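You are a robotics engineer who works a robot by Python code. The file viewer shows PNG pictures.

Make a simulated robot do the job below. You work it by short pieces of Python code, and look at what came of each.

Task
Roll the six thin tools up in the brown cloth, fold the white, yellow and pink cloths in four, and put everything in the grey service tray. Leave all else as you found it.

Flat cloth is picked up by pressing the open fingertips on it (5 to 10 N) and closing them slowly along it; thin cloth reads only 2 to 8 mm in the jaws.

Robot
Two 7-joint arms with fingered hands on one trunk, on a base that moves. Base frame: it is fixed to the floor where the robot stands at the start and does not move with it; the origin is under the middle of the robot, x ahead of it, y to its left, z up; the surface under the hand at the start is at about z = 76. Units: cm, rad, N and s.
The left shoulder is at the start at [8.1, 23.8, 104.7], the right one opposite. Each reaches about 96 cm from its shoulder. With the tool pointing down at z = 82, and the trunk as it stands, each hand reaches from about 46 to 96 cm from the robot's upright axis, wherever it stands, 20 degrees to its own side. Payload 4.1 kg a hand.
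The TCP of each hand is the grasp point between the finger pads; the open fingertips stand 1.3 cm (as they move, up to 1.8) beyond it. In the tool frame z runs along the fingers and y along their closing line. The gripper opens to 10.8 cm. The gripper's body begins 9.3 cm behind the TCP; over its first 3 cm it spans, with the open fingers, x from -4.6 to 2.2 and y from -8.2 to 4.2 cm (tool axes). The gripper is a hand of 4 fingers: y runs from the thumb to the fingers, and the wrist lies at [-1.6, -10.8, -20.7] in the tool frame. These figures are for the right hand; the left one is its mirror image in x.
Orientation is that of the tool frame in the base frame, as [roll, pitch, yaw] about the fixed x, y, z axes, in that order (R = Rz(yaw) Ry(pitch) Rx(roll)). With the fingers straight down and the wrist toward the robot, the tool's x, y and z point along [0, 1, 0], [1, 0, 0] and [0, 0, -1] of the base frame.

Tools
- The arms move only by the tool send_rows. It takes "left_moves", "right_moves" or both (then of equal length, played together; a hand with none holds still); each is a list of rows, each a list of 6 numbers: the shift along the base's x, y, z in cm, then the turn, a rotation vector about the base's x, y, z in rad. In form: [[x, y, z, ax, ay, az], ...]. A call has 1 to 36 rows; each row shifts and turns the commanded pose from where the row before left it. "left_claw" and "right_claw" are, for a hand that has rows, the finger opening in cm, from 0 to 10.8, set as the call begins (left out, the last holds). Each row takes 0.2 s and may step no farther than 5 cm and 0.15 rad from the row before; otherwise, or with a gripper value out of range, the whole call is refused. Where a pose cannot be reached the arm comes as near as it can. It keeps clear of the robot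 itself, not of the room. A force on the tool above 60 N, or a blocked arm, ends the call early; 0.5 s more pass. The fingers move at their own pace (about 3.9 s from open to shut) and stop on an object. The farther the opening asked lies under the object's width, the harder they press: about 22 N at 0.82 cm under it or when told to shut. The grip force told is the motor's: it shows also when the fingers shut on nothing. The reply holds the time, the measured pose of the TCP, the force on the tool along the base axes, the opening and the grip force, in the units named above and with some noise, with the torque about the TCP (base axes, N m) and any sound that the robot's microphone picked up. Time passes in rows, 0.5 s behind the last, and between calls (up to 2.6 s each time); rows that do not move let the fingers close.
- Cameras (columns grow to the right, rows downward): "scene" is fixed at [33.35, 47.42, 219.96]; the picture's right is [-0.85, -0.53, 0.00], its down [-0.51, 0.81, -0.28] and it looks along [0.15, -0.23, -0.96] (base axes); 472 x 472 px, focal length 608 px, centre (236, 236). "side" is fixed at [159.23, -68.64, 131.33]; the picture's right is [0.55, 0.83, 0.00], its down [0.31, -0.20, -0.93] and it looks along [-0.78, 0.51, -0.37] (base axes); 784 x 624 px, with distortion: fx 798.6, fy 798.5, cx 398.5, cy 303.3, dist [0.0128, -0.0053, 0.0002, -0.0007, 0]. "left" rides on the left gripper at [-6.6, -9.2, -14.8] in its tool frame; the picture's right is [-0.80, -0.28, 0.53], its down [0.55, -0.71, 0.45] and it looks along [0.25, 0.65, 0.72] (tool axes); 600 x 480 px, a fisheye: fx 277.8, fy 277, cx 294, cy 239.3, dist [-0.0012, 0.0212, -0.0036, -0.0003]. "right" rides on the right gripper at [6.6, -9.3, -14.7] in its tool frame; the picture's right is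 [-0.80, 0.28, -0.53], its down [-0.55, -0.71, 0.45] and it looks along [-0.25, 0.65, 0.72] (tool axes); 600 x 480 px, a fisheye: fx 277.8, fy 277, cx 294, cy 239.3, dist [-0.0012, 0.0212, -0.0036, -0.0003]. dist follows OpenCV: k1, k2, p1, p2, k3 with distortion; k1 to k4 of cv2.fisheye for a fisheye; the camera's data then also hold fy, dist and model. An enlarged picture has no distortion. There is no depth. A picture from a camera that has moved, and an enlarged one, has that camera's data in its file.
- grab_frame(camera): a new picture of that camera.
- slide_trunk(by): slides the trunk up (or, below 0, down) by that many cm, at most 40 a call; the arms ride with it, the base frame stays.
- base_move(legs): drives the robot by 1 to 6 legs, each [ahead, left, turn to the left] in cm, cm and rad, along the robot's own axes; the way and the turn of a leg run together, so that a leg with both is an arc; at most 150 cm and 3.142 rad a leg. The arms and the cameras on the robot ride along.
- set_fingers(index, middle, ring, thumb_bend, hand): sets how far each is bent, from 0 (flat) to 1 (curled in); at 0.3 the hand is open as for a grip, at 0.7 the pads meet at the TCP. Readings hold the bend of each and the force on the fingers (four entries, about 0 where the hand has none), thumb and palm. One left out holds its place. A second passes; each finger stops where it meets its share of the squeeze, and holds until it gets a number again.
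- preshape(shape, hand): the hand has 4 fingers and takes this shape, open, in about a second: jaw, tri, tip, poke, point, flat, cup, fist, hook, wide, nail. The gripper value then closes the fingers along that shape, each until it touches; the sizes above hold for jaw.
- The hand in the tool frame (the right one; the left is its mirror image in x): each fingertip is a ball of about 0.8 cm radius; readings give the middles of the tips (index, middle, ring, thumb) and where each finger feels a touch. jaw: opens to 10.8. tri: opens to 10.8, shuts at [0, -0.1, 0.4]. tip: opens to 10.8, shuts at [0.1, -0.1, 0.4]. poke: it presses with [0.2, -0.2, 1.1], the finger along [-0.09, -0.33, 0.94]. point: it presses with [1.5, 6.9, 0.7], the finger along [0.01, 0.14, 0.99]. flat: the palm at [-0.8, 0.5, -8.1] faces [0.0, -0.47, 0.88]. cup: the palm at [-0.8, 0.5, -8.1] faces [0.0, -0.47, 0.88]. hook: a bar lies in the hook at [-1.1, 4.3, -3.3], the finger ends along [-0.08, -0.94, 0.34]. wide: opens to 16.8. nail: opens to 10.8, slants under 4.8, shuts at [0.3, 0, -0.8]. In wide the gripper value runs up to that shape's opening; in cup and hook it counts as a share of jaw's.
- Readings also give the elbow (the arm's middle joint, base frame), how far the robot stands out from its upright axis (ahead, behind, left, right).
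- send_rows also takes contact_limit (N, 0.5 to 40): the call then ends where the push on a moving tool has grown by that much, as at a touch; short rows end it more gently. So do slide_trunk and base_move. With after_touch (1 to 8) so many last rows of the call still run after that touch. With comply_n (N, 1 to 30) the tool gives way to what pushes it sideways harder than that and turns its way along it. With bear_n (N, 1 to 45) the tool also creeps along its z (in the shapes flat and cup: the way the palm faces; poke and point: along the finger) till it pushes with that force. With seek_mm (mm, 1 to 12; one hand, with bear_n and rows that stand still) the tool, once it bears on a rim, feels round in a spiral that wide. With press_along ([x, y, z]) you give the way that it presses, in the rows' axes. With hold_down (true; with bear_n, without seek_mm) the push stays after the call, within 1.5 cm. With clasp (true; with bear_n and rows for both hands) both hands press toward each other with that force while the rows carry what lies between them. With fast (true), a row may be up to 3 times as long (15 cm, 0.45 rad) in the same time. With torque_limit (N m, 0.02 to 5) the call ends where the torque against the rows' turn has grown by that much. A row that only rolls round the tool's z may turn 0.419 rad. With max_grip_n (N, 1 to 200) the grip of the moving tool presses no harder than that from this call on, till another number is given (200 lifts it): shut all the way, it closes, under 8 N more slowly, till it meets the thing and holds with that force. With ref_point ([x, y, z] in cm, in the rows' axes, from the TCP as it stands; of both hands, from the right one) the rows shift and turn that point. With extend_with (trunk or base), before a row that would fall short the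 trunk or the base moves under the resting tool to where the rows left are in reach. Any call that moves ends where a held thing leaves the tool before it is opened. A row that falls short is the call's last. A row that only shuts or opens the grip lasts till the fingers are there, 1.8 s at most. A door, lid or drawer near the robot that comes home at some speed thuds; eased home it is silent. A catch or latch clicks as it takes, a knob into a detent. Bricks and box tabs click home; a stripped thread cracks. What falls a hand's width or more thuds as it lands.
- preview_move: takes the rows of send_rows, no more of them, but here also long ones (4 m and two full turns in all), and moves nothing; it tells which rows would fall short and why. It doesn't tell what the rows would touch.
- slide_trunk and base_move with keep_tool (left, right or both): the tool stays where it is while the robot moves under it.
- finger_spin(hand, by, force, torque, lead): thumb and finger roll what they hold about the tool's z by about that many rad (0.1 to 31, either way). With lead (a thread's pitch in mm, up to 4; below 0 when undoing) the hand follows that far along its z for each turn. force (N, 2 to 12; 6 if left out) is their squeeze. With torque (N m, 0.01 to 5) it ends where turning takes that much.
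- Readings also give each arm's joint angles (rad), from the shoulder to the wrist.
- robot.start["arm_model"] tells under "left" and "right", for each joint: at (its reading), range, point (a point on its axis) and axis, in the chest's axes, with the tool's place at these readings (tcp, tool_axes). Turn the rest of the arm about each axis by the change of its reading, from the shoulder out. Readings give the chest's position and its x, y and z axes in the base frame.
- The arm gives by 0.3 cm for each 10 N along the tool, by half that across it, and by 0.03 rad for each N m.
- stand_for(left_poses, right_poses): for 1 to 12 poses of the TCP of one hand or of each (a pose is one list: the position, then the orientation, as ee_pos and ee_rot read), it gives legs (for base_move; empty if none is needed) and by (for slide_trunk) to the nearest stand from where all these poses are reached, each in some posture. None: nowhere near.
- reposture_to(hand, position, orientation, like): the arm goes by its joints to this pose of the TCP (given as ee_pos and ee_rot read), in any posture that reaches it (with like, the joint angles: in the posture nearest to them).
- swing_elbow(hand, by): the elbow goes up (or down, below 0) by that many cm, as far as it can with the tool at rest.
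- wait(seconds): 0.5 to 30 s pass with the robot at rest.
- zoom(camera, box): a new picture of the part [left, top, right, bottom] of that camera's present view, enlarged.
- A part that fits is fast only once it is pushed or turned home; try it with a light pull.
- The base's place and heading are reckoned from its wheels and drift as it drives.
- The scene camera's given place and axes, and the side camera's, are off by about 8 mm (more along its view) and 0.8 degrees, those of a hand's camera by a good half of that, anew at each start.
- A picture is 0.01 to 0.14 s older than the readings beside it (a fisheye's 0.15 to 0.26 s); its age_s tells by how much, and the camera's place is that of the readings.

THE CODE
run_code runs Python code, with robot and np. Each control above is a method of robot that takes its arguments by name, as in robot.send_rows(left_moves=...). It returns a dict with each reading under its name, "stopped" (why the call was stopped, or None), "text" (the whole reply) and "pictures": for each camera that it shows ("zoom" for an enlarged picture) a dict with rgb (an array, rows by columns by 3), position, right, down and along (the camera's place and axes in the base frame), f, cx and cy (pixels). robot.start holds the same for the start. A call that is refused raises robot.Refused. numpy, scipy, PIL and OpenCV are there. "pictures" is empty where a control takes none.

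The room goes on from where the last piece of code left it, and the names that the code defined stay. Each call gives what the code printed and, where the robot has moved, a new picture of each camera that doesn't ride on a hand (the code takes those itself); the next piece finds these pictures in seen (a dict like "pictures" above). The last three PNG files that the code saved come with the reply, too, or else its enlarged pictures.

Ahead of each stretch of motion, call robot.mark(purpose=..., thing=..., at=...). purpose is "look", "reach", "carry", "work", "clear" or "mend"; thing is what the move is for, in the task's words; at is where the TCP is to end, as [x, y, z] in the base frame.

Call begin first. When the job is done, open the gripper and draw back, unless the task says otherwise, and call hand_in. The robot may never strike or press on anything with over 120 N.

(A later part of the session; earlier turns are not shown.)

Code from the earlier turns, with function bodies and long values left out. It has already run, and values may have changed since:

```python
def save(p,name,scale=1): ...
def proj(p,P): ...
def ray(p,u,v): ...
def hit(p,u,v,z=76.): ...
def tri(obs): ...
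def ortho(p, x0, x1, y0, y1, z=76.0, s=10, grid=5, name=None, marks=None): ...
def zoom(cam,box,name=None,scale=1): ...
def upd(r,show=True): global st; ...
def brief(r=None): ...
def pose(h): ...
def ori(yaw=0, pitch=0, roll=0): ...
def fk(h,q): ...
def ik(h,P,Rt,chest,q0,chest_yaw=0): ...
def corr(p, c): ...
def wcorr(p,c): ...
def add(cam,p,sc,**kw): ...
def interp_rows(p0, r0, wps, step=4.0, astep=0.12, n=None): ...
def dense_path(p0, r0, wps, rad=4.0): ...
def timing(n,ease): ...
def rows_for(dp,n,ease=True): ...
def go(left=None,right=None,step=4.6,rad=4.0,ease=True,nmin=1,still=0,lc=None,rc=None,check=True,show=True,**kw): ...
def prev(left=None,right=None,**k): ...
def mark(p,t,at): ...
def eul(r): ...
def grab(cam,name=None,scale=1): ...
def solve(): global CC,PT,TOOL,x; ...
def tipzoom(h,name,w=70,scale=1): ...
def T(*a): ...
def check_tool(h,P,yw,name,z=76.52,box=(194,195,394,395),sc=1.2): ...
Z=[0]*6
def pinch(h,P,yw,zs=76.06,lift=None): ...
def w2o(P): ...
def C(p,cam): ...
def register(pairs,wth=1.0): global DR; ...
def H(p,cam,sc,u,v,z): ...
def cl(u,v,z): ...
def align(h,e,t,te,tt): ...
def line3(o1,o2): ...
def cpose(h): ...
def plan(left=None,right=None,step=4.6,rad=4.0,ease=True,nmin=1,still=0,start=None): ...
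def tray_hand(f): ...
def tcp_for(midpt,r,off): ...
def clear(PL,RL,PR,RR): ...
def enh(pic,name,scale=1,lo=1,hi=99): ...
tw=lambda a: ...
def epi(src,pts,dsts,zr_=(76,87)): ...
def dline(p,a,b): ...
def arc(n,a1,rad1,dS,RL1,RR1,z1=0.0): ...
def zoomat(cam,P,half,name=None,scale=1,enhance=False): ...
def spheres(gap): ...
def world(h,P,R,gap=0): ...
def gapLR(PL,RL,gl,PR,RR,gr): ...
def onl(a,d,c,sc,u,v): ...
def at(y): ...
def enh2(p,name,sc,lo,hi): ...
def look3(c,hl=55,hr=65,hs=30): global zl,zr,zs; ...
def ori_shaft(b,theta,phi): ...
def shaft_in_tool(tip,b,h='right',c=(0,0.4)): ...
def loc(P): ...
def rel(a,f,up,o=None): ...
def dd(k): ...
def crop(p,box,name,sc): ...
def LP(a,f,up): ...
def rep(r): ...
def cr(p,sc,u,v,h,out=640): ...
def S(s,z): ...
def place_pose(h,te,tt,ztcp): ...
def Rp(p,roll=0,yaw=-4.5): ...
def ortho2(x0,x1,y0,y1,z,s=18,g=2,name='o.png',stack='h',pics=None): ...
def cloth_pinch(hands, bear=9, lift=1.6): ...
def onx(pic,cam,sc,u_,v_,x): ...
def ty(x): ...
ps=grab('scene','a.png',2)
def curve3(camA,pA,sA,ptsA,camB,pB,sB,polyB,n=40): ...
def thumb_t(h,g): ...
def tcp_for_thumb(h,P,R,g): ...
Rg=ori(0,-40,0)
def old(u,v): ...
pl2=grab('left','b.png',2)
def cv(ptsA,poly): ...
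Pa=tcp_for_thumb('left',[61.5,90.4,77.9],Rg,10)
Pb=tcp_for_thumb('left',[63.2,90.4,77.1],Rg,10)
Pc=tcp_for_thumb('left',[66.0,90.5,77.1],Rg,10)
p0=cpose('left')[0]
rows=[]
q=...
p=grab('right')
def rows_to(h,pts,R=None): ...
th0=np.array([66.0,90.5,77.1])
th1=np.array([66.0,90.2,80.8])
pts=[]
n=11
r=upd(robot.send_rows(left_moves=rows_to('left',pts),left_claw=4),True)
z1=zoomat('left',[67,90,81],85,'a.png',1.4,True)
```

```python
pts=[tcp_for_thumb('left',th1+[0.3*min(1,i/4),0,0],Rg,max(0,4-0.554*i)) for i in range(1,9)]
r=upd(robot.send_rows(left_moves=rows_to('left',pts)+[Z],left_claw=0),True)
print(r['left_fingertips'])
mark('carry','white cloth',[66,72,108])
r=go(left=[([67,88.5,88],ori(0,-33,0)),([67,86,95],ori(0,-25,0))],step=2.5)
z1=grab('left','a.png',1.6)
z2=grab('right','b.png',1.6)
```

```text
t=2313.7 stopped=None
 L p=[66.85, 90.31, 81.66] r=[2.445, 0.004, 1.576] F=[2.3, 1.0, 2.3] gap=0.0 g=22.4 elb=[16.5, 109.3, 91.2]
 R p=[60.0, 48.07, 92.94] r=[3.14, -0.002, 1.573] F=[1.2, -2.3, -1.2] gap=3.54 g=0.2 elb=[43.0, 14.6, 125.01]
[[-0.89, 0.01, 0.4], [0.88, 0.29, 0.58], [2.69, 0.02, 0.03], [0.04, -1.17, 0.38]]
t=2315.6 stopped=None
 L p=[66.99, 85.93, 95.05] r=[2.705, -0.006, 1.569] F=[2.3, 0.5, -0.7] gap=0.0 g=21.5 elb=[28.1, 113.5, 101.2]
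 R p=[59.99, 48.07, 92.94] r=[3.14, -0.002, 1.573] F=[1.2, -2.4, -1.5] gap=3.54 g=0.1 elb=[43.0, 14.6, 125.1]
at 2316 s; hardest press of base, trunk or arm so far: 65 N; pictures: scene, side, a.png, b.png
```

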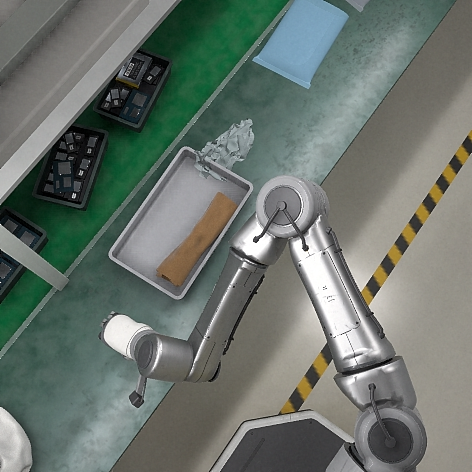

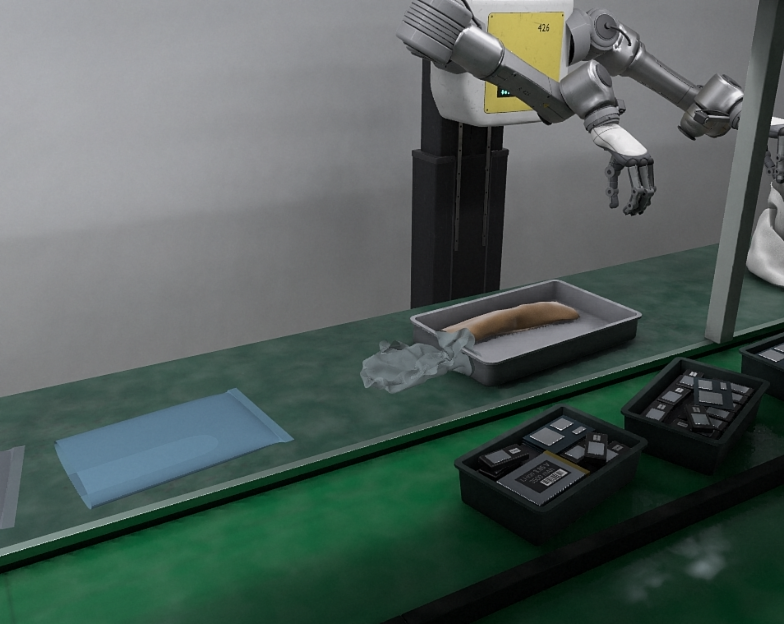

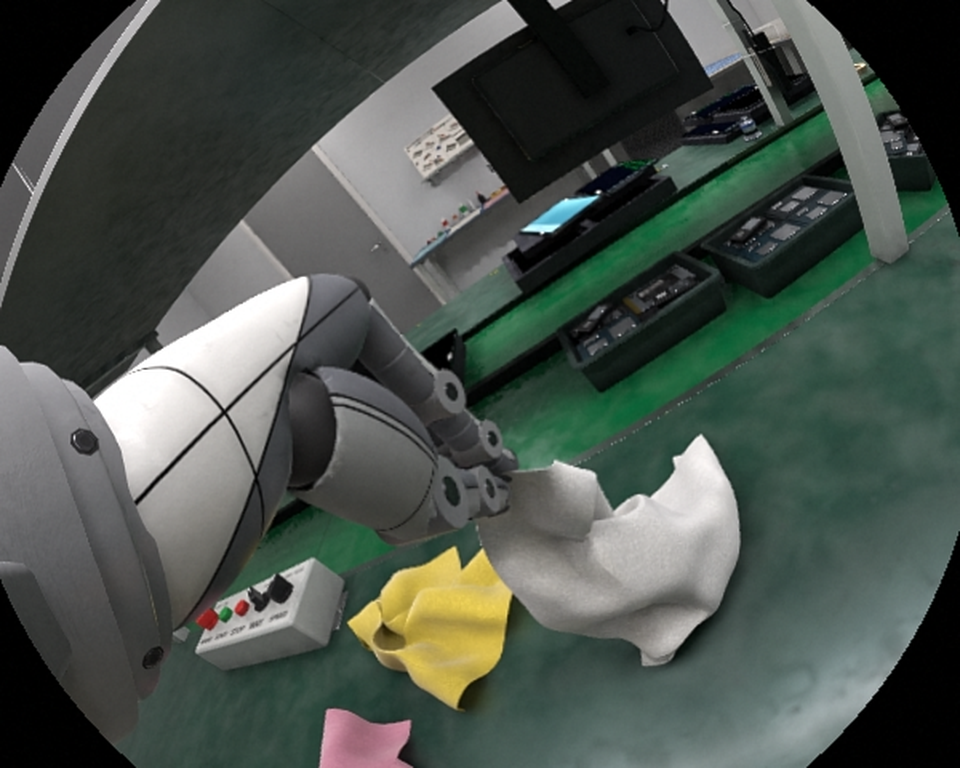

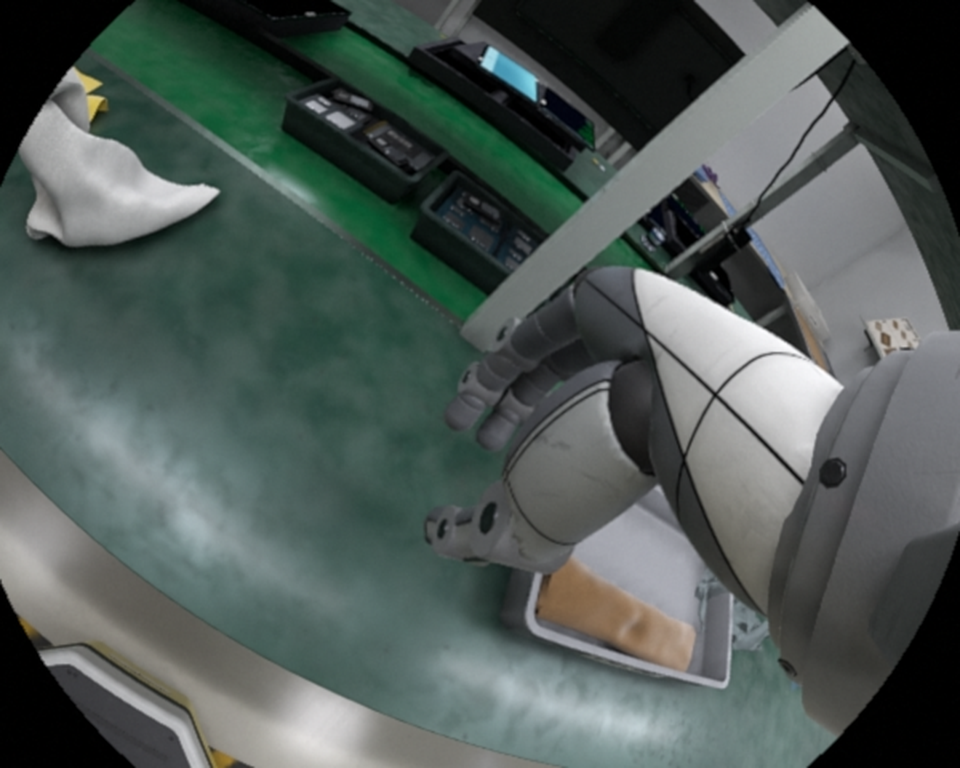

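```python
def ray2(p,cam,sc,u,v):
    a=np.array(C(p,cam)['position'],float); b=np.array(onx(p,cam,sc,u,v,a[0]+10)).ravel(); return a,b-a
for nm,(p,cam,sc,u,v) in dict(z1a=(z1,'left',1.6,80,110),z1b=(z1,'left',1.6,150,5),pl2a=(pl2,'left',2,120,185),pl2b=(pl2,'left',2,255,10),sc1=(ps,'scene',2,180,210),sc2=(ps,'scene',2,10,385)).items():
    try:
        for z in (140,150,160,170):
            print(nm,z,np.round(H(p,cam,sc,u,v,z),1),end=' | ')
        print()
    except Exception as e: print(nm,e)
```

```text
z1a 140 [ 92.7 104.1 140. ] | z1a 150 [104.2 111.2 150. ] | z1a 160 [115.7 118.3 160. ] | z1a 170 [127.1 125.3 170. ] | 
z1b 140 [ 91.7  90.3 140. ] | z1b 150 [102.9  93.4 150. ] | z1b 160 [114.2  96.5 160. ] | z1b 170 [125.4  99.6 170. ] | 
pl2a 140 [ 89.8 120.1 140. ] | pl2a 150 [ 97.8 126.9 150. ] | pl2a 160 [105.8 133.8 160. ] | pl2a 170 [113.8 140.6 170. ] | 
pl2b 140 [ 89.6  94.2 140. ] | pl2b 150 [ 97.5  96.2 150. ] | pl2b 160 [105.4  98.3 160. ] | pl2b 170 [113.4 100.3 170. ] | 
sc1 140 [ 75.2  23.1 140. ] | sc1 150 [ 70.   26.2 150. ] | sc1 160 [ 64.8  29.3 160. ] | sc1 170 [ 59.6  32.4 170. ] | 
sc2 140 [ 76.9  40.5 140. ] | sc2 150 [ 71.5  41.4 150. ] | sc2 160 [ 66.1  42.3 160. ] | sc2 170 [ 60.7  43.3 170. ] |
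at 2316 s; hardest press of base, trunk or arm so far: 65 N; pictures: none, as the robot has not moved
```

```python
mark('carry','white cloth',[63,70,117])
r=go(left=[([66,80,108],ori(0,-15,0)),([63,70,117],ori(0,-10,0))],right=[([56,46,96],ori(20,-15,0)),([54,45,99],ori(42,-30,0))],rc=6,step=3.5,still=2)
z1=grab('left','a.png',1.6)
z2=grab('right','b.png',1.6)
z3=zoomat('side',[63,70,97],110,'c.png',1.2)
```

```text
t=2319.8 stopped=None
 L p=[63.05, 70.05, 117.01] r=[2.964, 0.0, 1.571] F=[1.1, 1.1, -0.1] gap=0.0 g=21.9 elb=[46.4, 103.5, 122.8]
 R p=[54.04, 44.87, 98.99] r=[2.618, 0.003, 2.295] F=[2.5, -2.2, -2.1] gap=5.79 g=0.0 elb=[27.2, 1.5, 122.1]
at 2321 s; hardest press of base, trunk or arm so far: 65 N; pictures: scene, side, a.png, b.png, c.png
```

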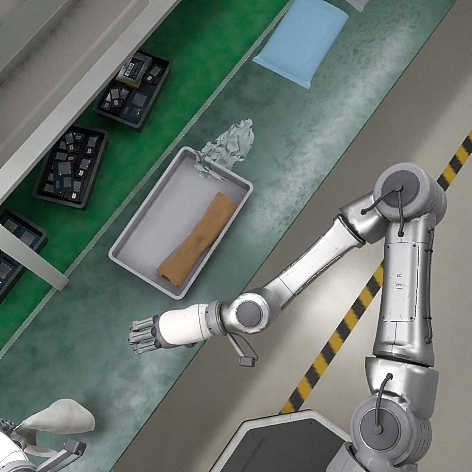

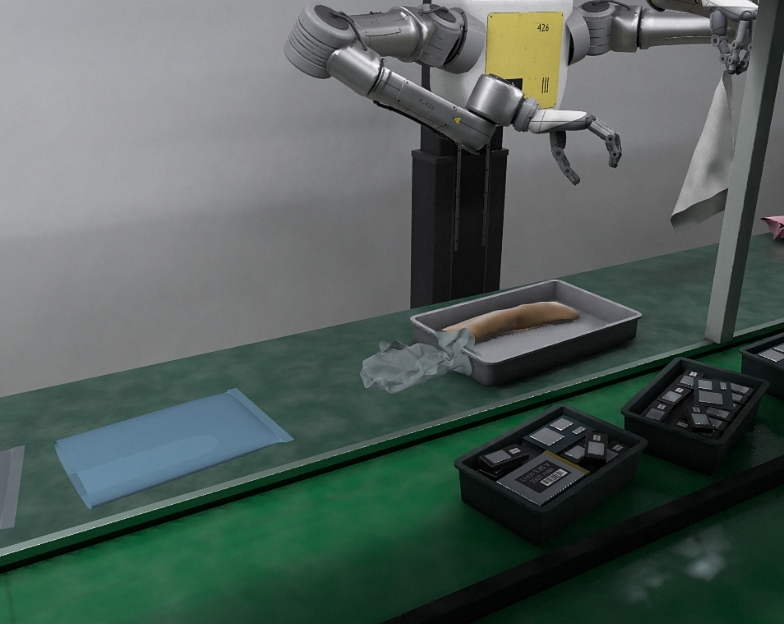

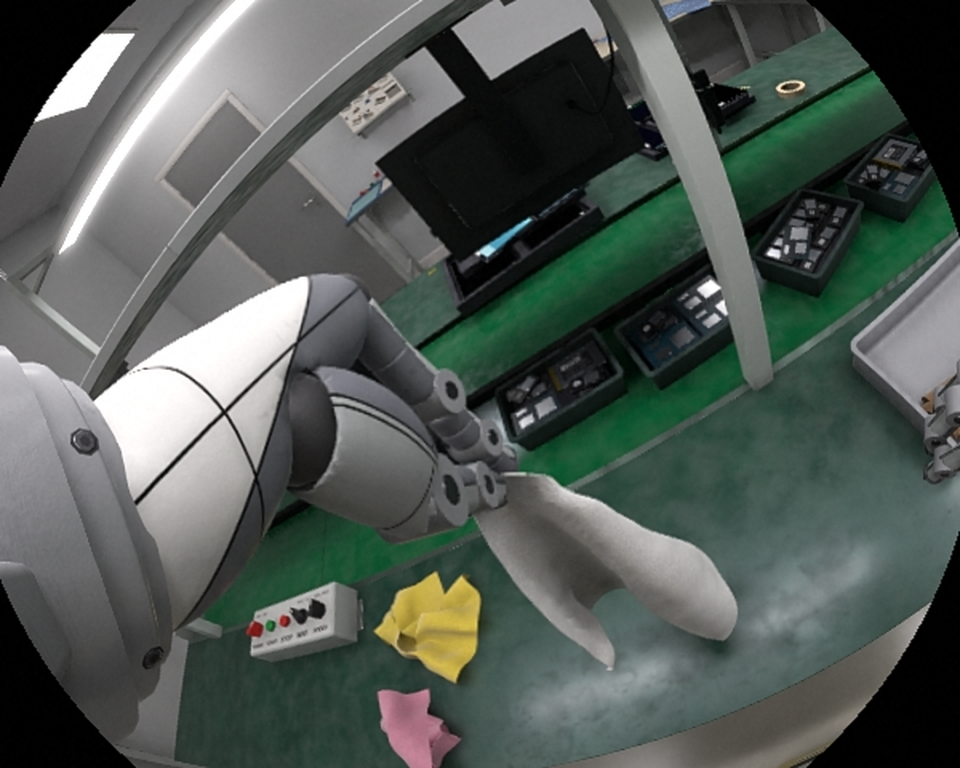

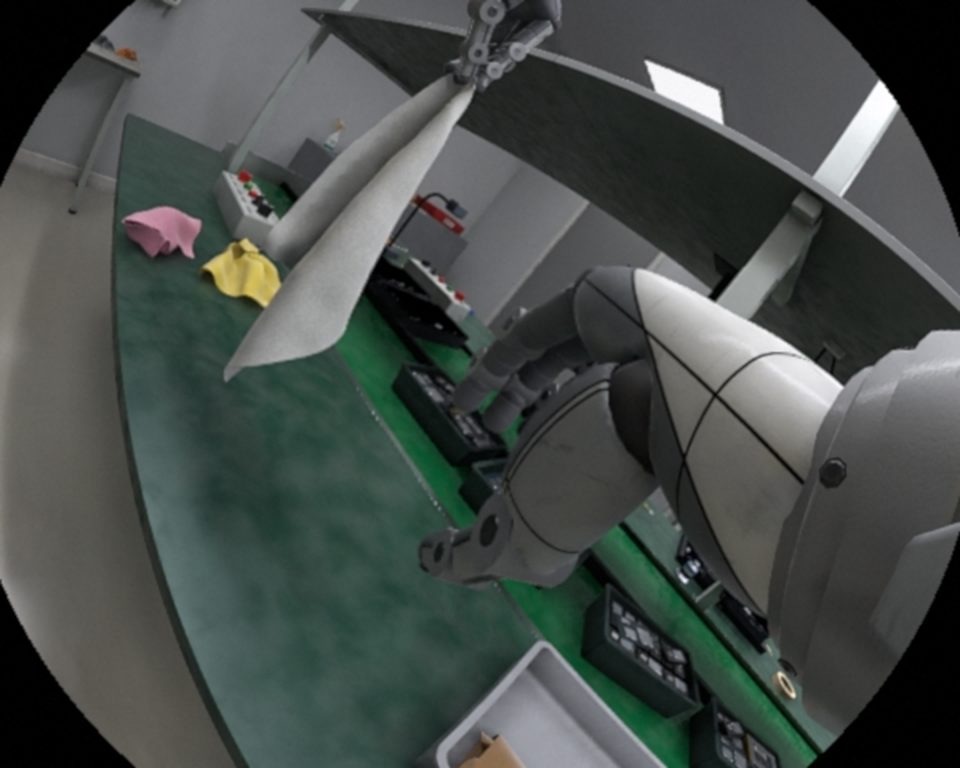

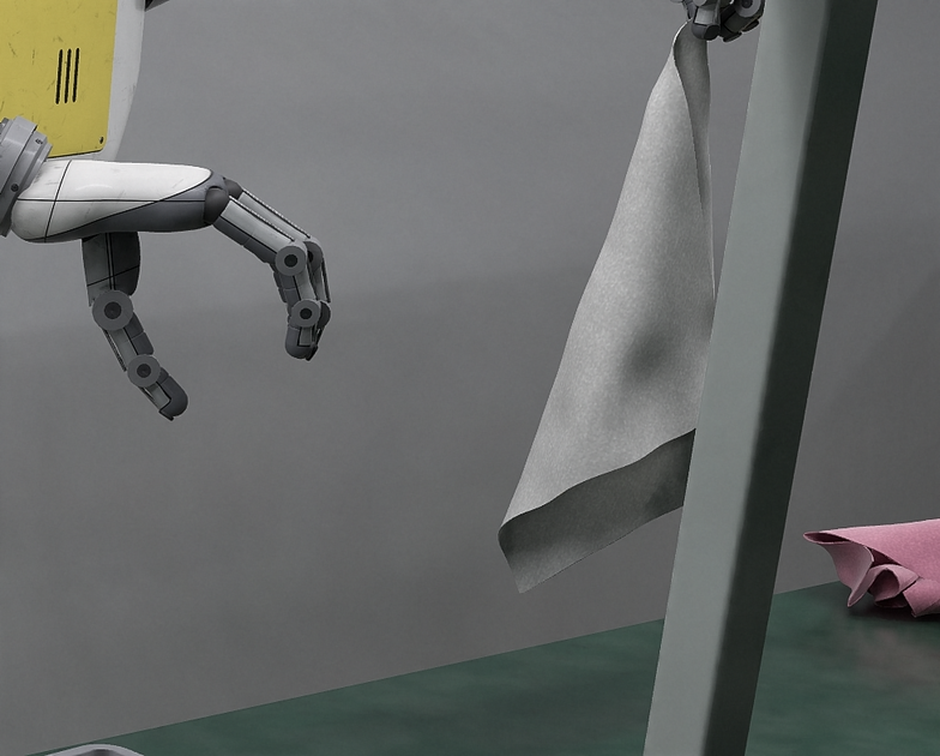

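```python
z1=zoomat('left',[62,69,101],100,'a.png',1.6,True)
z2=zoomat('right',[62,69,101],115,'b.png',1.6,True)
z3=zoom('scene',[0,362,110,472],'c.png',1.6)
z4=zoomat('side',[63,70,97],110,None,1.2)
```

```text
at 2323 s; hardest press of base, trunk or arm so far: 65 N; pictures: a.png, b.png, c.png
```

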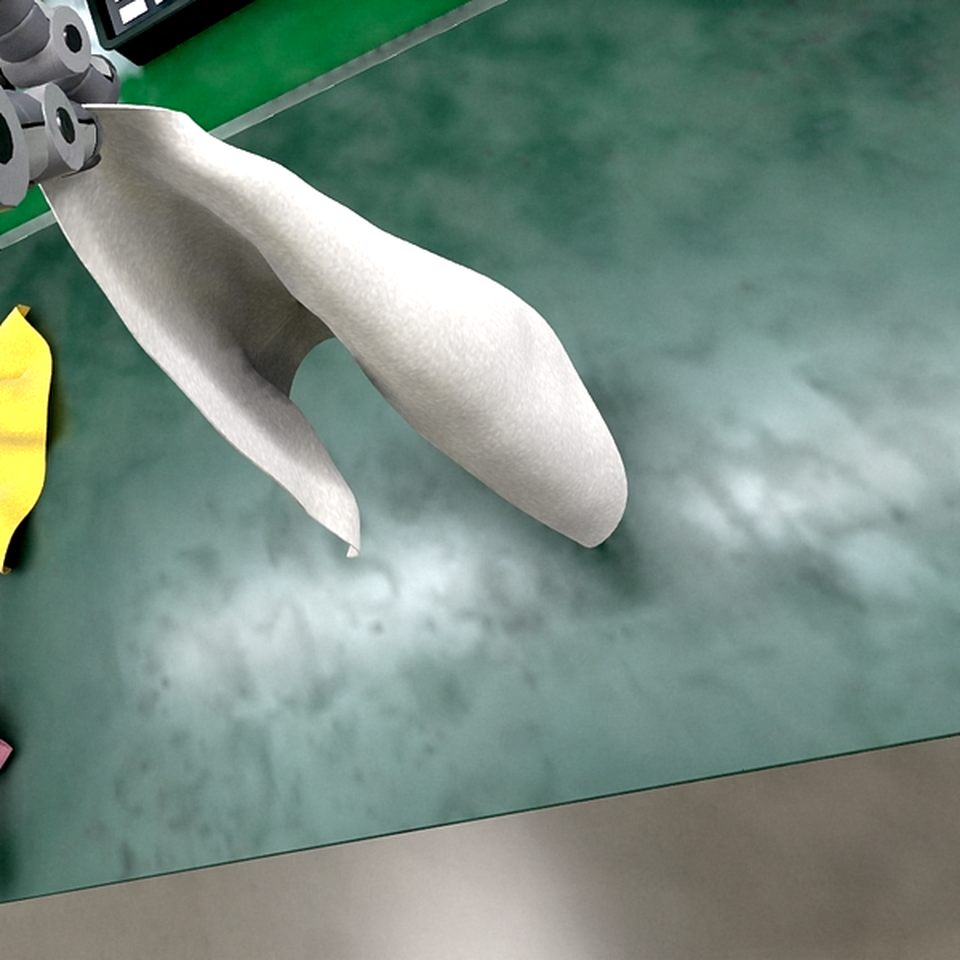

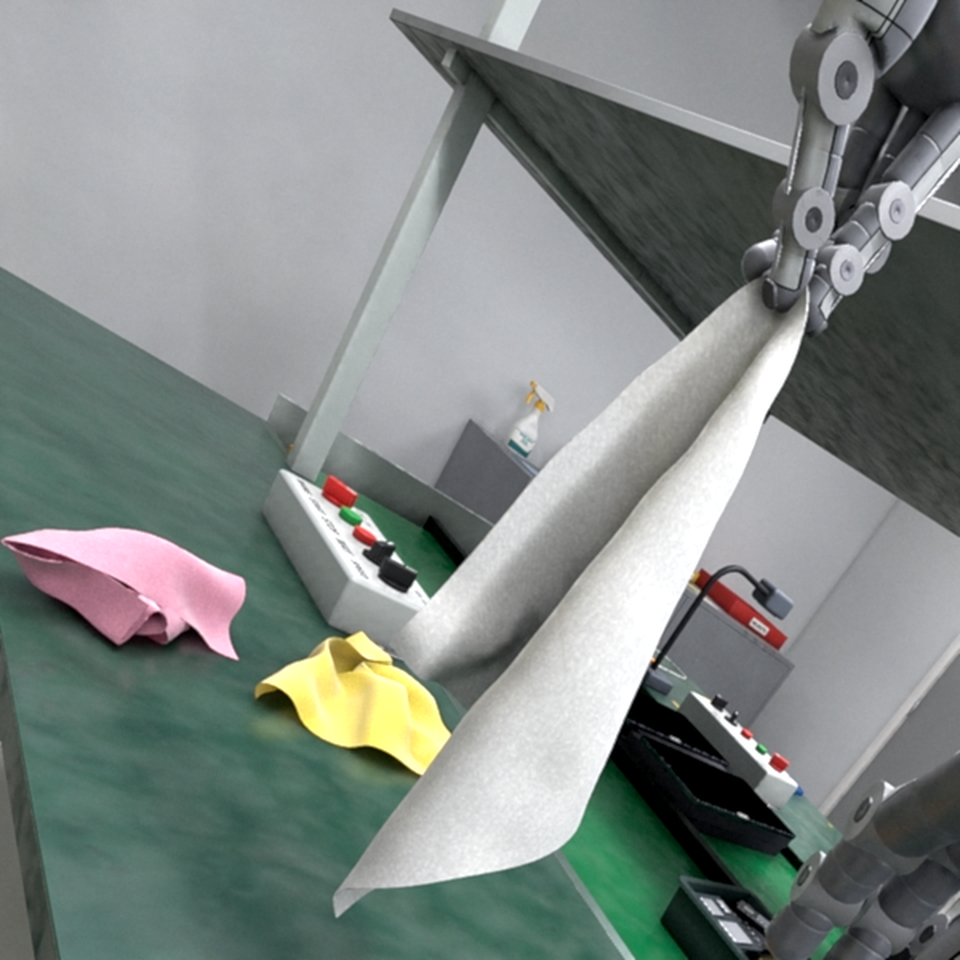

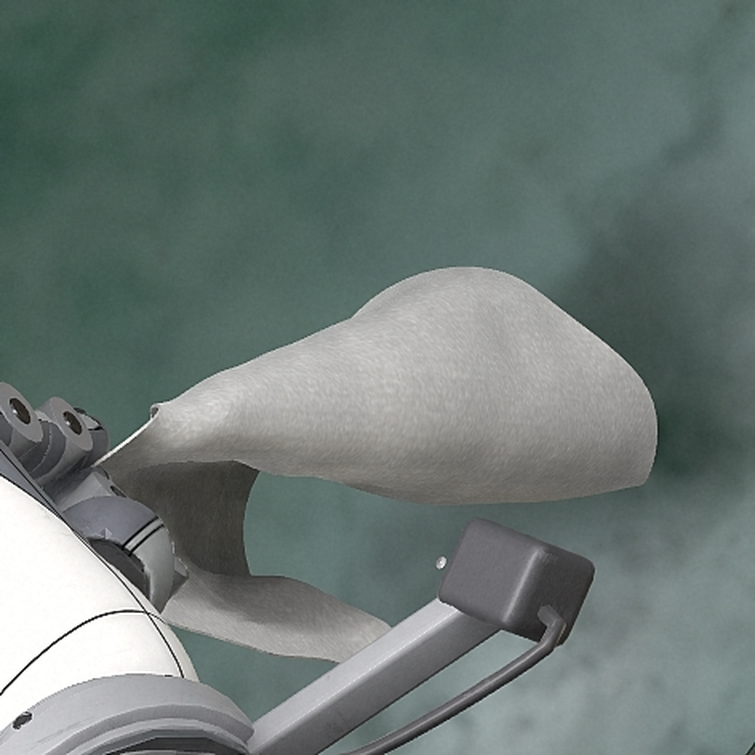

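```python
zl=zoomat('left',[57,72,97],30,'a.png',1.4,True)
zr=zoomat('right',[57,72,97],35,'b.png',1.4,True)
print('B',T(('left',z1,1.6,353,557),('right',z2,1.6,390,650)))
print('D',T(('right',z2,1.6,336,917),('side',z4,1.2,520,592)))
print('edge');c=curve3('left',z1,1.6,[(290,492),(210,422),(130,338),(70,240)],'right',z2,1.6,[(390,645),(440,590),(540,465),(640,375),(755,280)],12)
print('edge2');c=curve3('left',z1,1.6,[(358,520),(335,465),(290,397),(305,355),(332,337)],'right',z2,1.6,[(390,645),(425,680),(445,688),(467,710)],12)
```

```text
B (array([57.35, 73.47, 94.38]), array([0.02, 0.02]))
D (array([57.5 , 67.37, 83.28]), array([0., 0.]))
edge
(290, 492) (array([ 58. ,  72.4, 102. ]), 0.0, (494, 521))
(210, 422) (array([ 59.1,  72.5, 106.5]), 0.02, (567, 440))
(130, 338) (array([ 60.4,  72.4, 110.4]), 0.0, (640, 375))
(70, 240) (array([ 61.4,  71.6, 114.1]), 0.06, (713, 314))
edge2
(358, 520) (array([58.3, 72.8, 94.2]), 0.04, (412, 667))
(335, 465) (array([60.2, 72.9, 93.8]), 0.01, (445, 688))
(290, 397) (array([63.1, 74.1, 92.5]), 0.34, (467, 710))
(305, 355) (array([63.4, 73.1, 92.9]), 1.21, (467, 710))
(332, 337) (array([63. , 71.8, 93.5]), 1.65, (467, 710))
at 2323 s; hardest press of base, trunk or arm so far: 65 N; pictures: a.png, b.png
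```

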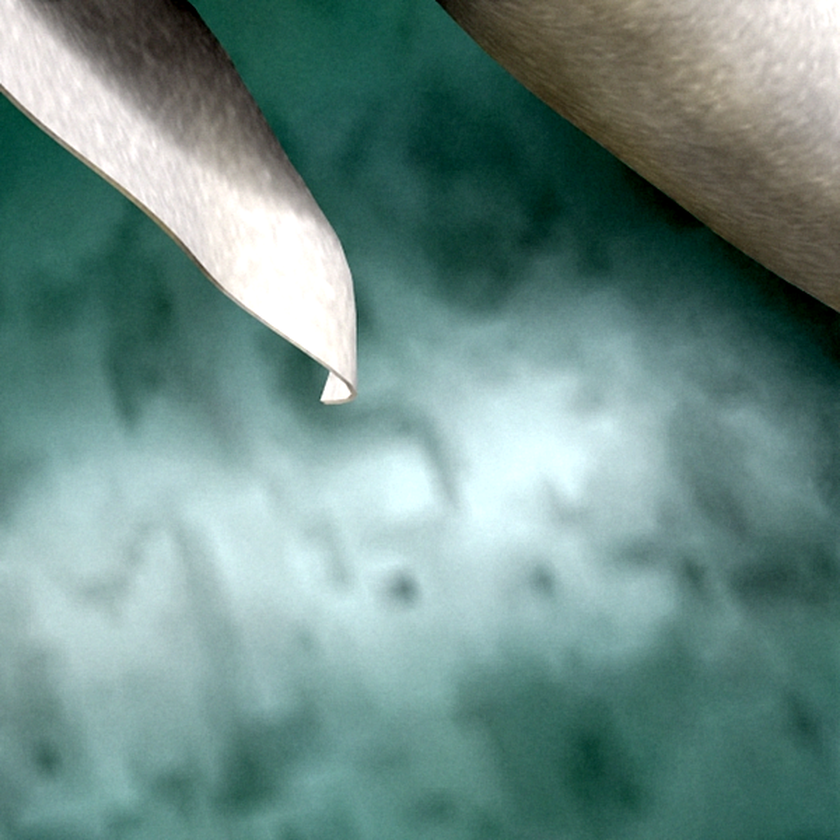

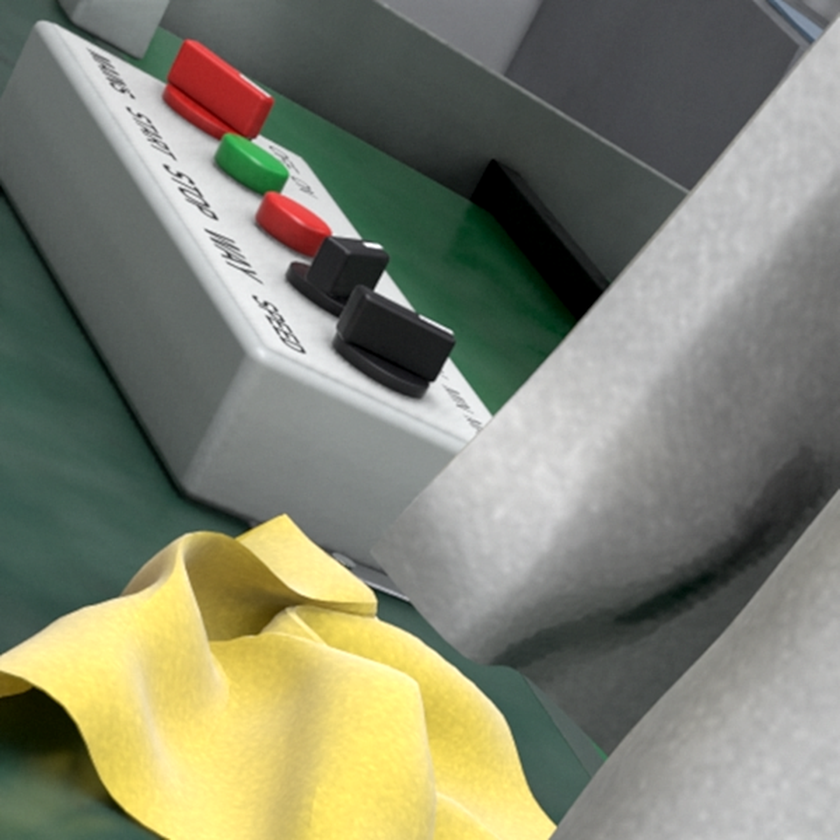

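```python
RB=ori(85,0,-50); PB=np.array([58.9,72.8,95.8]); zt=RB.apply([0,0,1])
path=[([48.5,60,101],ori(65,-12,-28)),(PB-7*zt,RB),(PB,RB)]
prev(right=path)
PL,RL=cpose('left')
print(gapLR(PL,RL,0,PB-7*zt,RB,4.5),gapLR(PL,RL,0,PB,RB,4.5))
import textwrap
for (pl_,rl_,pr_,rr_) in [([73,66,108],ori(20,-5,0),[49.5,66,108],ori(85,0,0)),([73,66,108],ori(40,-5,0),[49.5,66,108],ori(85,0,0)),([73,66,108],ori(20,-5,0),[49.5,66,108],ori(70,0,-10)),([73,68,79],ori(20,0,-40),[49.5,68,79],ori(85,40,0)),([73,52,90],ori(20,0,0),[49.5,52,90],ori(85,0,0))]:
    print(gapLR(np.array(pl_,float),rl_,0,np.array(pr_,float),rr_,0))
```

```text
every row is in reach
right fingertips at the last pose, as now bent (base frame): [[59.0, 76.5, 94.8], [60.1, 76.5, 96.3], [61.0, 76.5, 97.9], [59.0, 69.0, 95.9]]
(13.1, 6, 12) (12.2, 6, 13)
(2.7, 14, 13)
(2.9, 14, 14)
(6.1, 14, 12)
(-1.0, 14, 13)
(4.7, 14, 13)
at 2323 s; hardest press of base, trunk or arm so far: 65 N; pictures: scene, side
```

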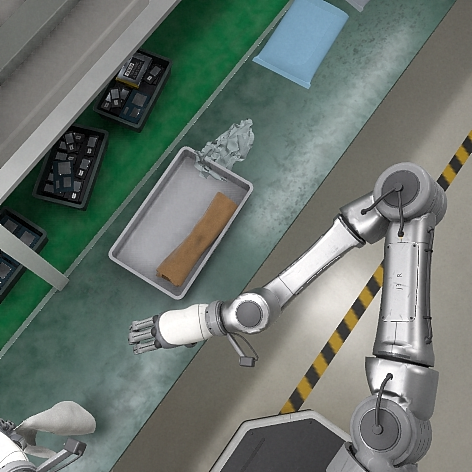

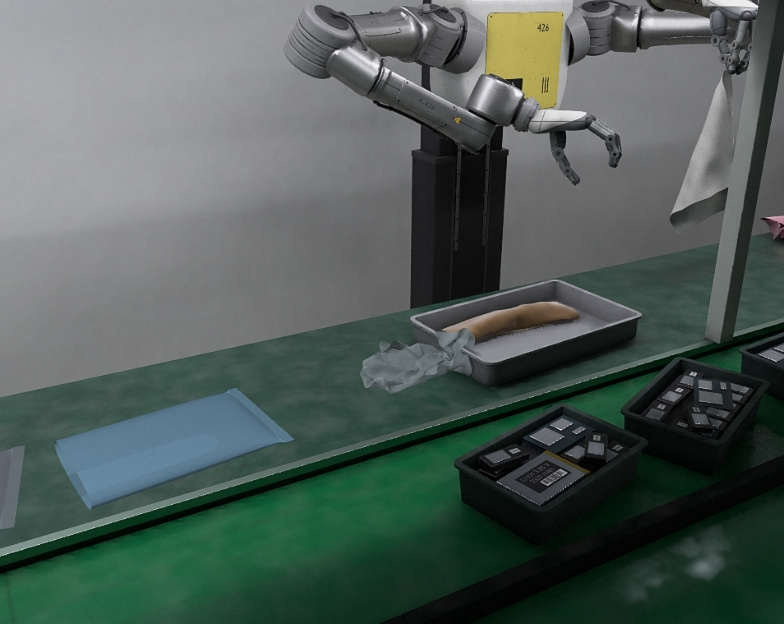

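```python
def pv(left=None,right=None):
    kw={}
    for h,w in (('left',left),('right',right)):
        if w is None: continue
        p,R=cpose(h); rows=[]
        for q,Rq in w:
            q=np.array(q,float); rows.append(list(q-p)+list((Rq*R.inv()).as_rotvec())); p,R=q,Rq
        kw[h+'_moves']=rows
    t=robot.preview_move(**kw)['text']
    return t.split('\n')[0] if 'fall short' not in t else t
PL,RL=cpose('left')
pre=path
for name,seq in dict(
  minus=[([72.5,68,106],ori(15,15,0),[49.5,68,106],ori(80,0,-15)),([72.5,53,90],ori(15,15,0),[49.5,53,90],ori(80,0,-15)),([72.5,68,79],ori(15,15,-35),[49.5,68,79],ori(80,40,-15))],
  plus=[([72.5,56,106],ori(15,15,0),[49.5,56,106],ori(80,0,-15)),([72.5,68,90],ori(15,15,0),[49.5,68,90],ori(80,0,-15)),([72.5,54,79],ori(15,15,30),[49.5,54,79],ori(80,-35,-15))]).items():
    L=[(PL,RL)]*3+[(s[0],s[1]) for s in seq]; Rr=pre+[(s[2],s[3]) for s in seq]
    print(name,[gapLR(np.array(s[0],float),s[1],0,np.array(s[2],float),s[3],0) for s in seq]); print(pv(L,Rr))
```

```text
minus [(14.0, 14, 12), (14.0, 14, 12), (7.6, 14, 13)]
right hand would fall short: row 2 (row 2: the arm would meet the robot's body; short by 4.4 cm and 0.175 rad; another posture of the arm reaches the last pose; with extend_with the robot looks for a place from which the rows are in reach)
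left fingertips at the last pose, as now bent (base frame): [[73.0, 67.1, 79.2], [72.0, 68.6, 77.9], [71.5, 70.0, 77.5], [71.9, 67.6, 79.0]]
right fingertips at the last pose, as now bent (base frame): [[49.1, 70.5, 76.1], [51.0, 70.6, 76.4], [52.7, 70.9, 77.1], [49.4, 65.0, 81.3]]
plus [(14.0, 14, 12), (14.0, 14, 12), (16.6, 6, 10)]
right hand would fall short: row 2 (row 2: the arm would meet the robot's body; short by 4.4 cm and 0.175 rad; another posture of the arm reaches the last pose; with extend_with the robot looks for a place from which the rows are in reach)
left fingertips at the last pose, as now bent (base frame): [[72.6, 53.3, 78.1], [72.2, 55.3, 79.2], [72.2, 56.4, 80.3], [71.8, 53.9, 78.9]]
right fingertips at the last pose, as now bent (base frame): [[49.3, 57.6, 80.5], [51.1, 57.0, 81.1], [52.6, 56.3, 81.8], [49.4, 51.0, 76.7]]
at 2323 s; hardest press of base, trunk or arm so far: 65 N; pictures: scene, side
```

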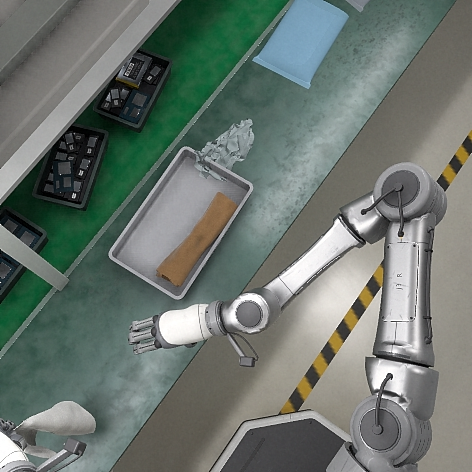

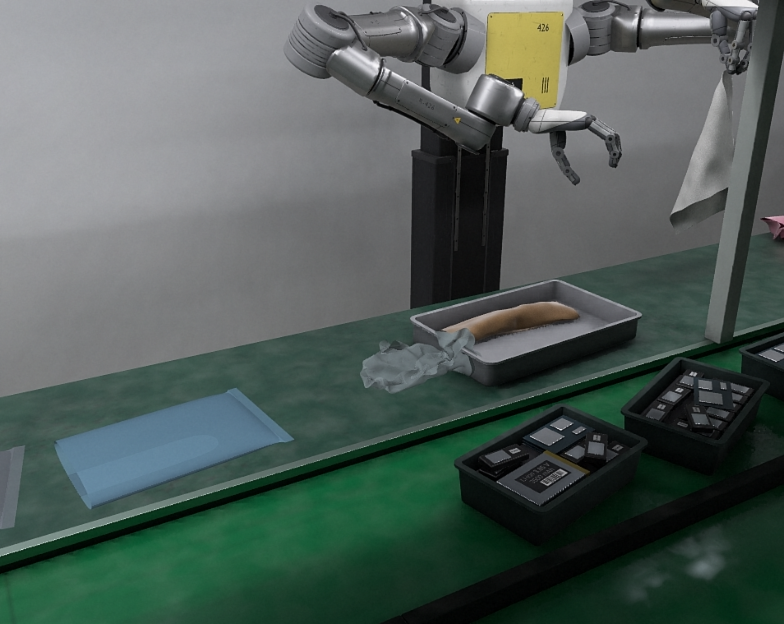

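```python
print('right only',pv(None,path))
for sh in ([0,0,0],[4,-4,0],[6,-6,0]):
    sh=np.array(sh,float)
    pre=[(np.array(p)+sh,R_) for p,R_ in path]
    for name,seq in dict(
      minus=[([72.5,66,106],ori(15,15,0),[49.5,66,106],ori(80,0,-15)),([72.5,51,90],ori(15,15,0),[49.5,51,90],ori(80,0,-15)),([72.5,66,79],ori(15,15,-35),[49.5,66,79],ori(80,40,-15))],
      plus=[([72.5,56,106],ori(15,15,0),[49.5,56,106],ori(80,0,-15)),([72.5,68,90],ori(15,15,0),[49.5,68,90],ori(80,0,-15)),([72.5,54,79],ori(15,15,30),[49.5,54,79],ori(80,-35,-15))]).items():
        L=[(PL+sh,RL)]*3+[(s[0],s[1]) for s in seq]; Rr=pre+[(s[2],s[3]) for s in seq]
        print(sh,name,pv(L,Rr).split('\n')[0])
```

```text
right only right hand would fall short: row 2 (row 2: the arm would meet the robot's body; short by 4.4 cm and 0.175 rad; another posture of the arm reaches the last pose; with extend_with the robot looks for a place from which the rows are in reach)
right fingertips at the last pose, as now bent (base frame): [[59.0, 76.5, 94.8], [60.2, 76.6, 96.3], [61.0, 76.5, 97.9], [59.0, 69.0, 95.9]]
[0. 0. 0.] minus right hand would fall short: row 2 (row 2: the arm would meet the robot's body; short by 4.4 cm and 0.175 rad; another posture of the arm reaches the last pose; with extend_with the robot looks for a place from which the rows are in reach)
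[0. 0. 0.] plus right hand would fall short: row 2 (row 2: the arm would meet the robot's body; short by 4.4 cm and 0.175 rad; another posture of the arm reaches the last pose; with extend_with the robot looks for a place from which the rows are in reach)
[ 4. -4.  0.] minus right hand would fall short: row 6 (row 6: the arm would meet the robot's body; short by 2.9 cm and 0.105 rad; another posture of the arm reaches the last pose; with extend_with the robot looks for a place from which the rows are in reach)
[ 4. -4.  0.] plus every row is in reach
[ 6. -6.  0.] minus every row is in reach
[ 6. -6.  0.] plus every row is in reach
at 2323 s; hardest press of base, trunk or arm so far: 65 N; pictures: scene, side
```

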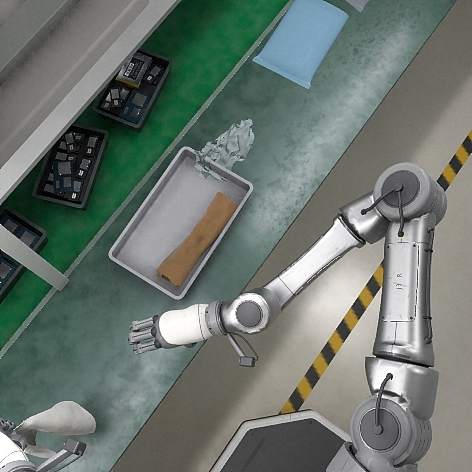

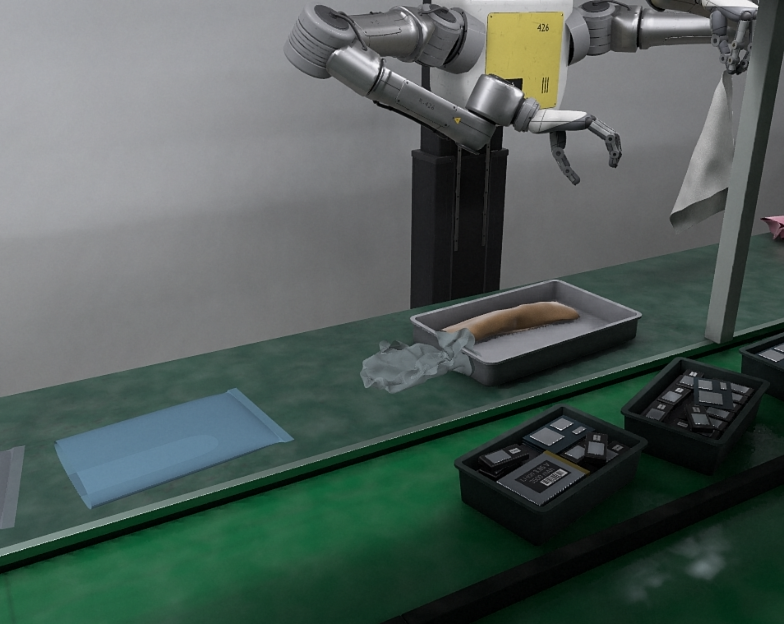

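```python
sh=np.array([6,-6,0.])
pre=[(np.array(p)+sh,R_) for p,R_ in path]
mark('reach','white cloth',list(PB+sh))
r=go(left=[(PL+sh,RL)],right=pre[:2],rc=5,step=3.0,still=3)
zl=zoomat('left',PB+sh,70,'a.png',1.4,True)
zr=zoomat('right',PB+sh,80,'b.png',1.4,True)
```

```text
t=2327.1 stopped=None
 L p=[69.04, 64.08, 116.95] r=[2.962, 0.005, 1.572] F=[0.5, 0.7, 0.2] gap=0.0 g=21.6 elb=[49.3, 97.8, 124.4]
 R p=[59.55, 67.33, 100.33] r=[-3.139, 0.867, 3.055] F=[0.5, -1.7, -2.4] gap=5.15 g=0.0 elb=[47.7, 30.0, 133.9]
at 2328 s; hardest press of base, trunk or arm so far: 65 N; pictures: scene, side, a.png, b.png
```

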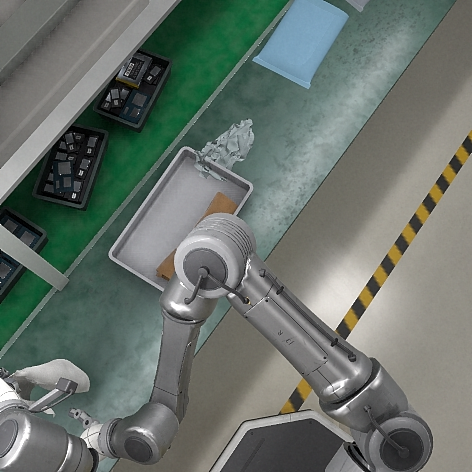

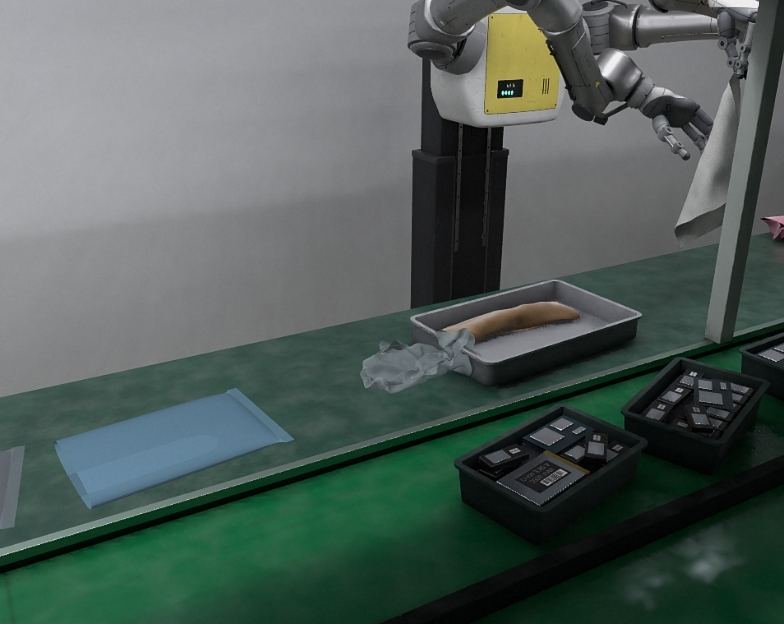

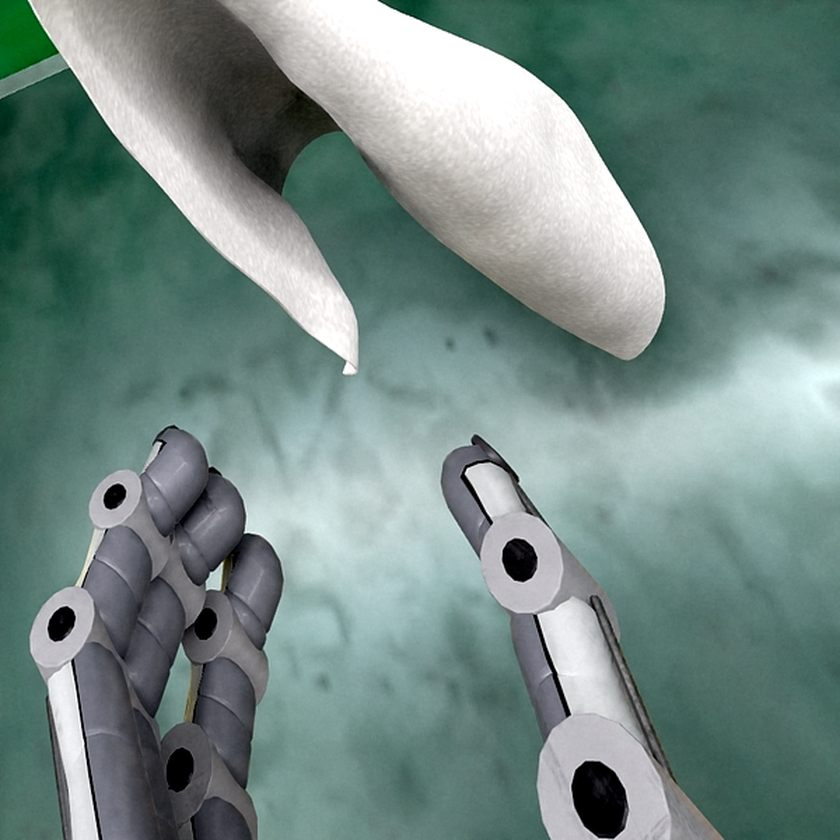

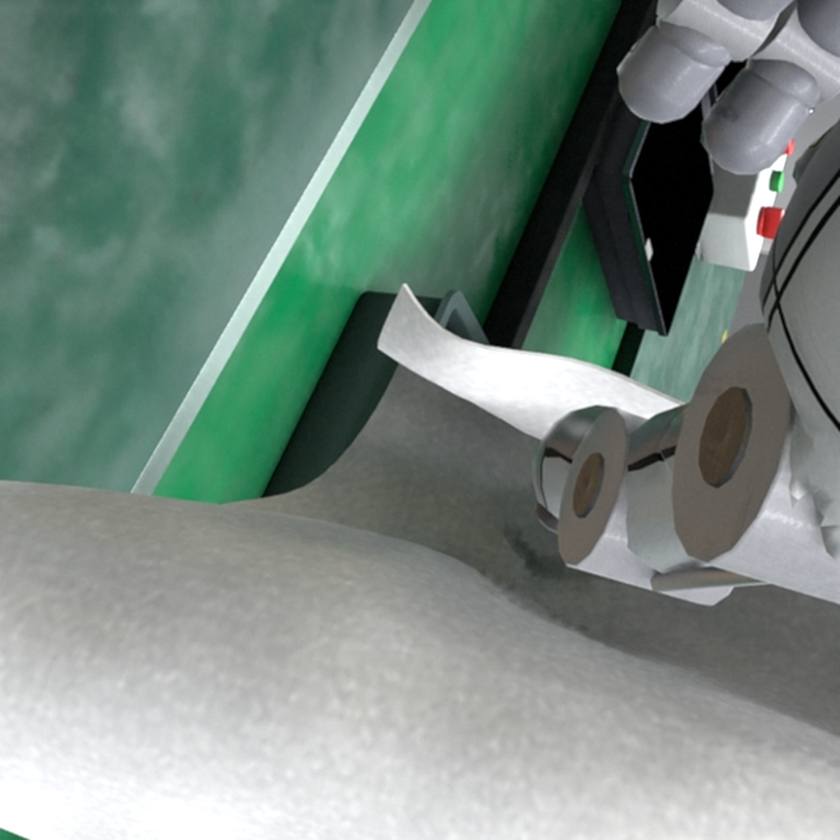

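```python
print('tip',T(('left',zl,1.4,344,374),('right',zr,1.4,405,285)))
print('low',T(('left',zl,1.4,350,300),('right',zr,1.4,378,347)))
c=curve3('left',zl,1.4,[(330,345),(290,312),(210,245)],'right',zr,1.4,[(405,285),(440,328),(480,345),(600,365),(685,403)],12)
```

```text
tip (array([63.48, 67.6 , 94.64]), array([0.07, 0.07]))
low (array([65.38, 66.84, 93.67]), array([0.03, 0.03]))
(330, 345) (array([63.7, 66.9, 97.8]), 0.0, (545, 355))
(290, 312) (array([ 64.2,  66.9, 100.1]), 0.04, (669, 396))
(210, 245) (array([ 66.7,  68.2, 100. ]), 0.51, (685, 403))
at 2328 s; hardest press of base, trunk or arm so far: 65 N; pictures: none, as the robot has not moved
```

```python
r=go(right=[([65.05,66.9,96.0],RB)],step=2.5)
r=upd(robot.send_rows(right_moves=[Z],right_claw=0),True)
print(r['right_fingertips'])
zl=zoomat('left',[65,67,96],50,'a.png',1.0,True)
mark('work','white cloth',[72.5,58,108])
RL1=ori(15,15,0); RR1=ori(80,0,-15)
r=go(left=[([71,61,113.5],ori(7,3,0)),([72,58,108],RL1)],right=[([56.5,63,100],ori(82,0,-33)),([50.8,58,108],RR1)],step=2.5,still=2)
z2=grab('right','b.png',1.6)
z1=grab('left','c.png',1.6)
```

```text
t=2328.9 stopped=None
 L p=[68.96, 64.05, 117.08] r=[2.96, 0.005, 1.572] F=[0.7, 0.3, 1.1] gap=0.0 g=21.9 elb=[49.3, 97.7, 124.5]
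 R p=[65.02, 66.97, 96.01] r=[-3.139, 0.867, 3.055] F=[-0.1, -0.8, -3.2] gap=5.15 g=0.1 elb=[48.7, 29.5, 129.7]
t=2332.2 stopped=None
 L p=[69.0, 64.04, 117.05] r=[2.962, 0.005, 1.572] F=[0.8, 0.3, 0.9] gap=0.0 g=21.5 elb=[49.3, 97.7, 124.5]
 R p=[65.03, 66.96, 95.99] r=[-3.139, 0.867, 3.053] F=[0.0, -0.7, -3.3] gap=0.0 g=22.2 elb=[48.7, 29.5, 129.7]
[[1.05, 0.29, 0.4], [-1.14, 0.03, 0.42], [-2.71, 0.0, -0.04], [0.09, -0.59, 0.25]]
t=2335.2 stopped=None
 L p=[71.77, 57.79, 107.9] r=[-2.871, -0.003, 1.826] F=[-7.3, -0.2, 3.3] gap=0.0 g=22.6 elb=[51.8, 88.3, 122.9]
 R p=[51.02, 57.89, 108.1] r=[3.136, 0.264, 2.967] F=[9.1, -0.8, -3.4] gap=0.0 g=22.3 elb=[35.9, 20.9, 147.7]
at 2336 s; hardest press of base, trunk or arm so far: 65 N; pictures: scene, side, a.png, b.png, c.png
```

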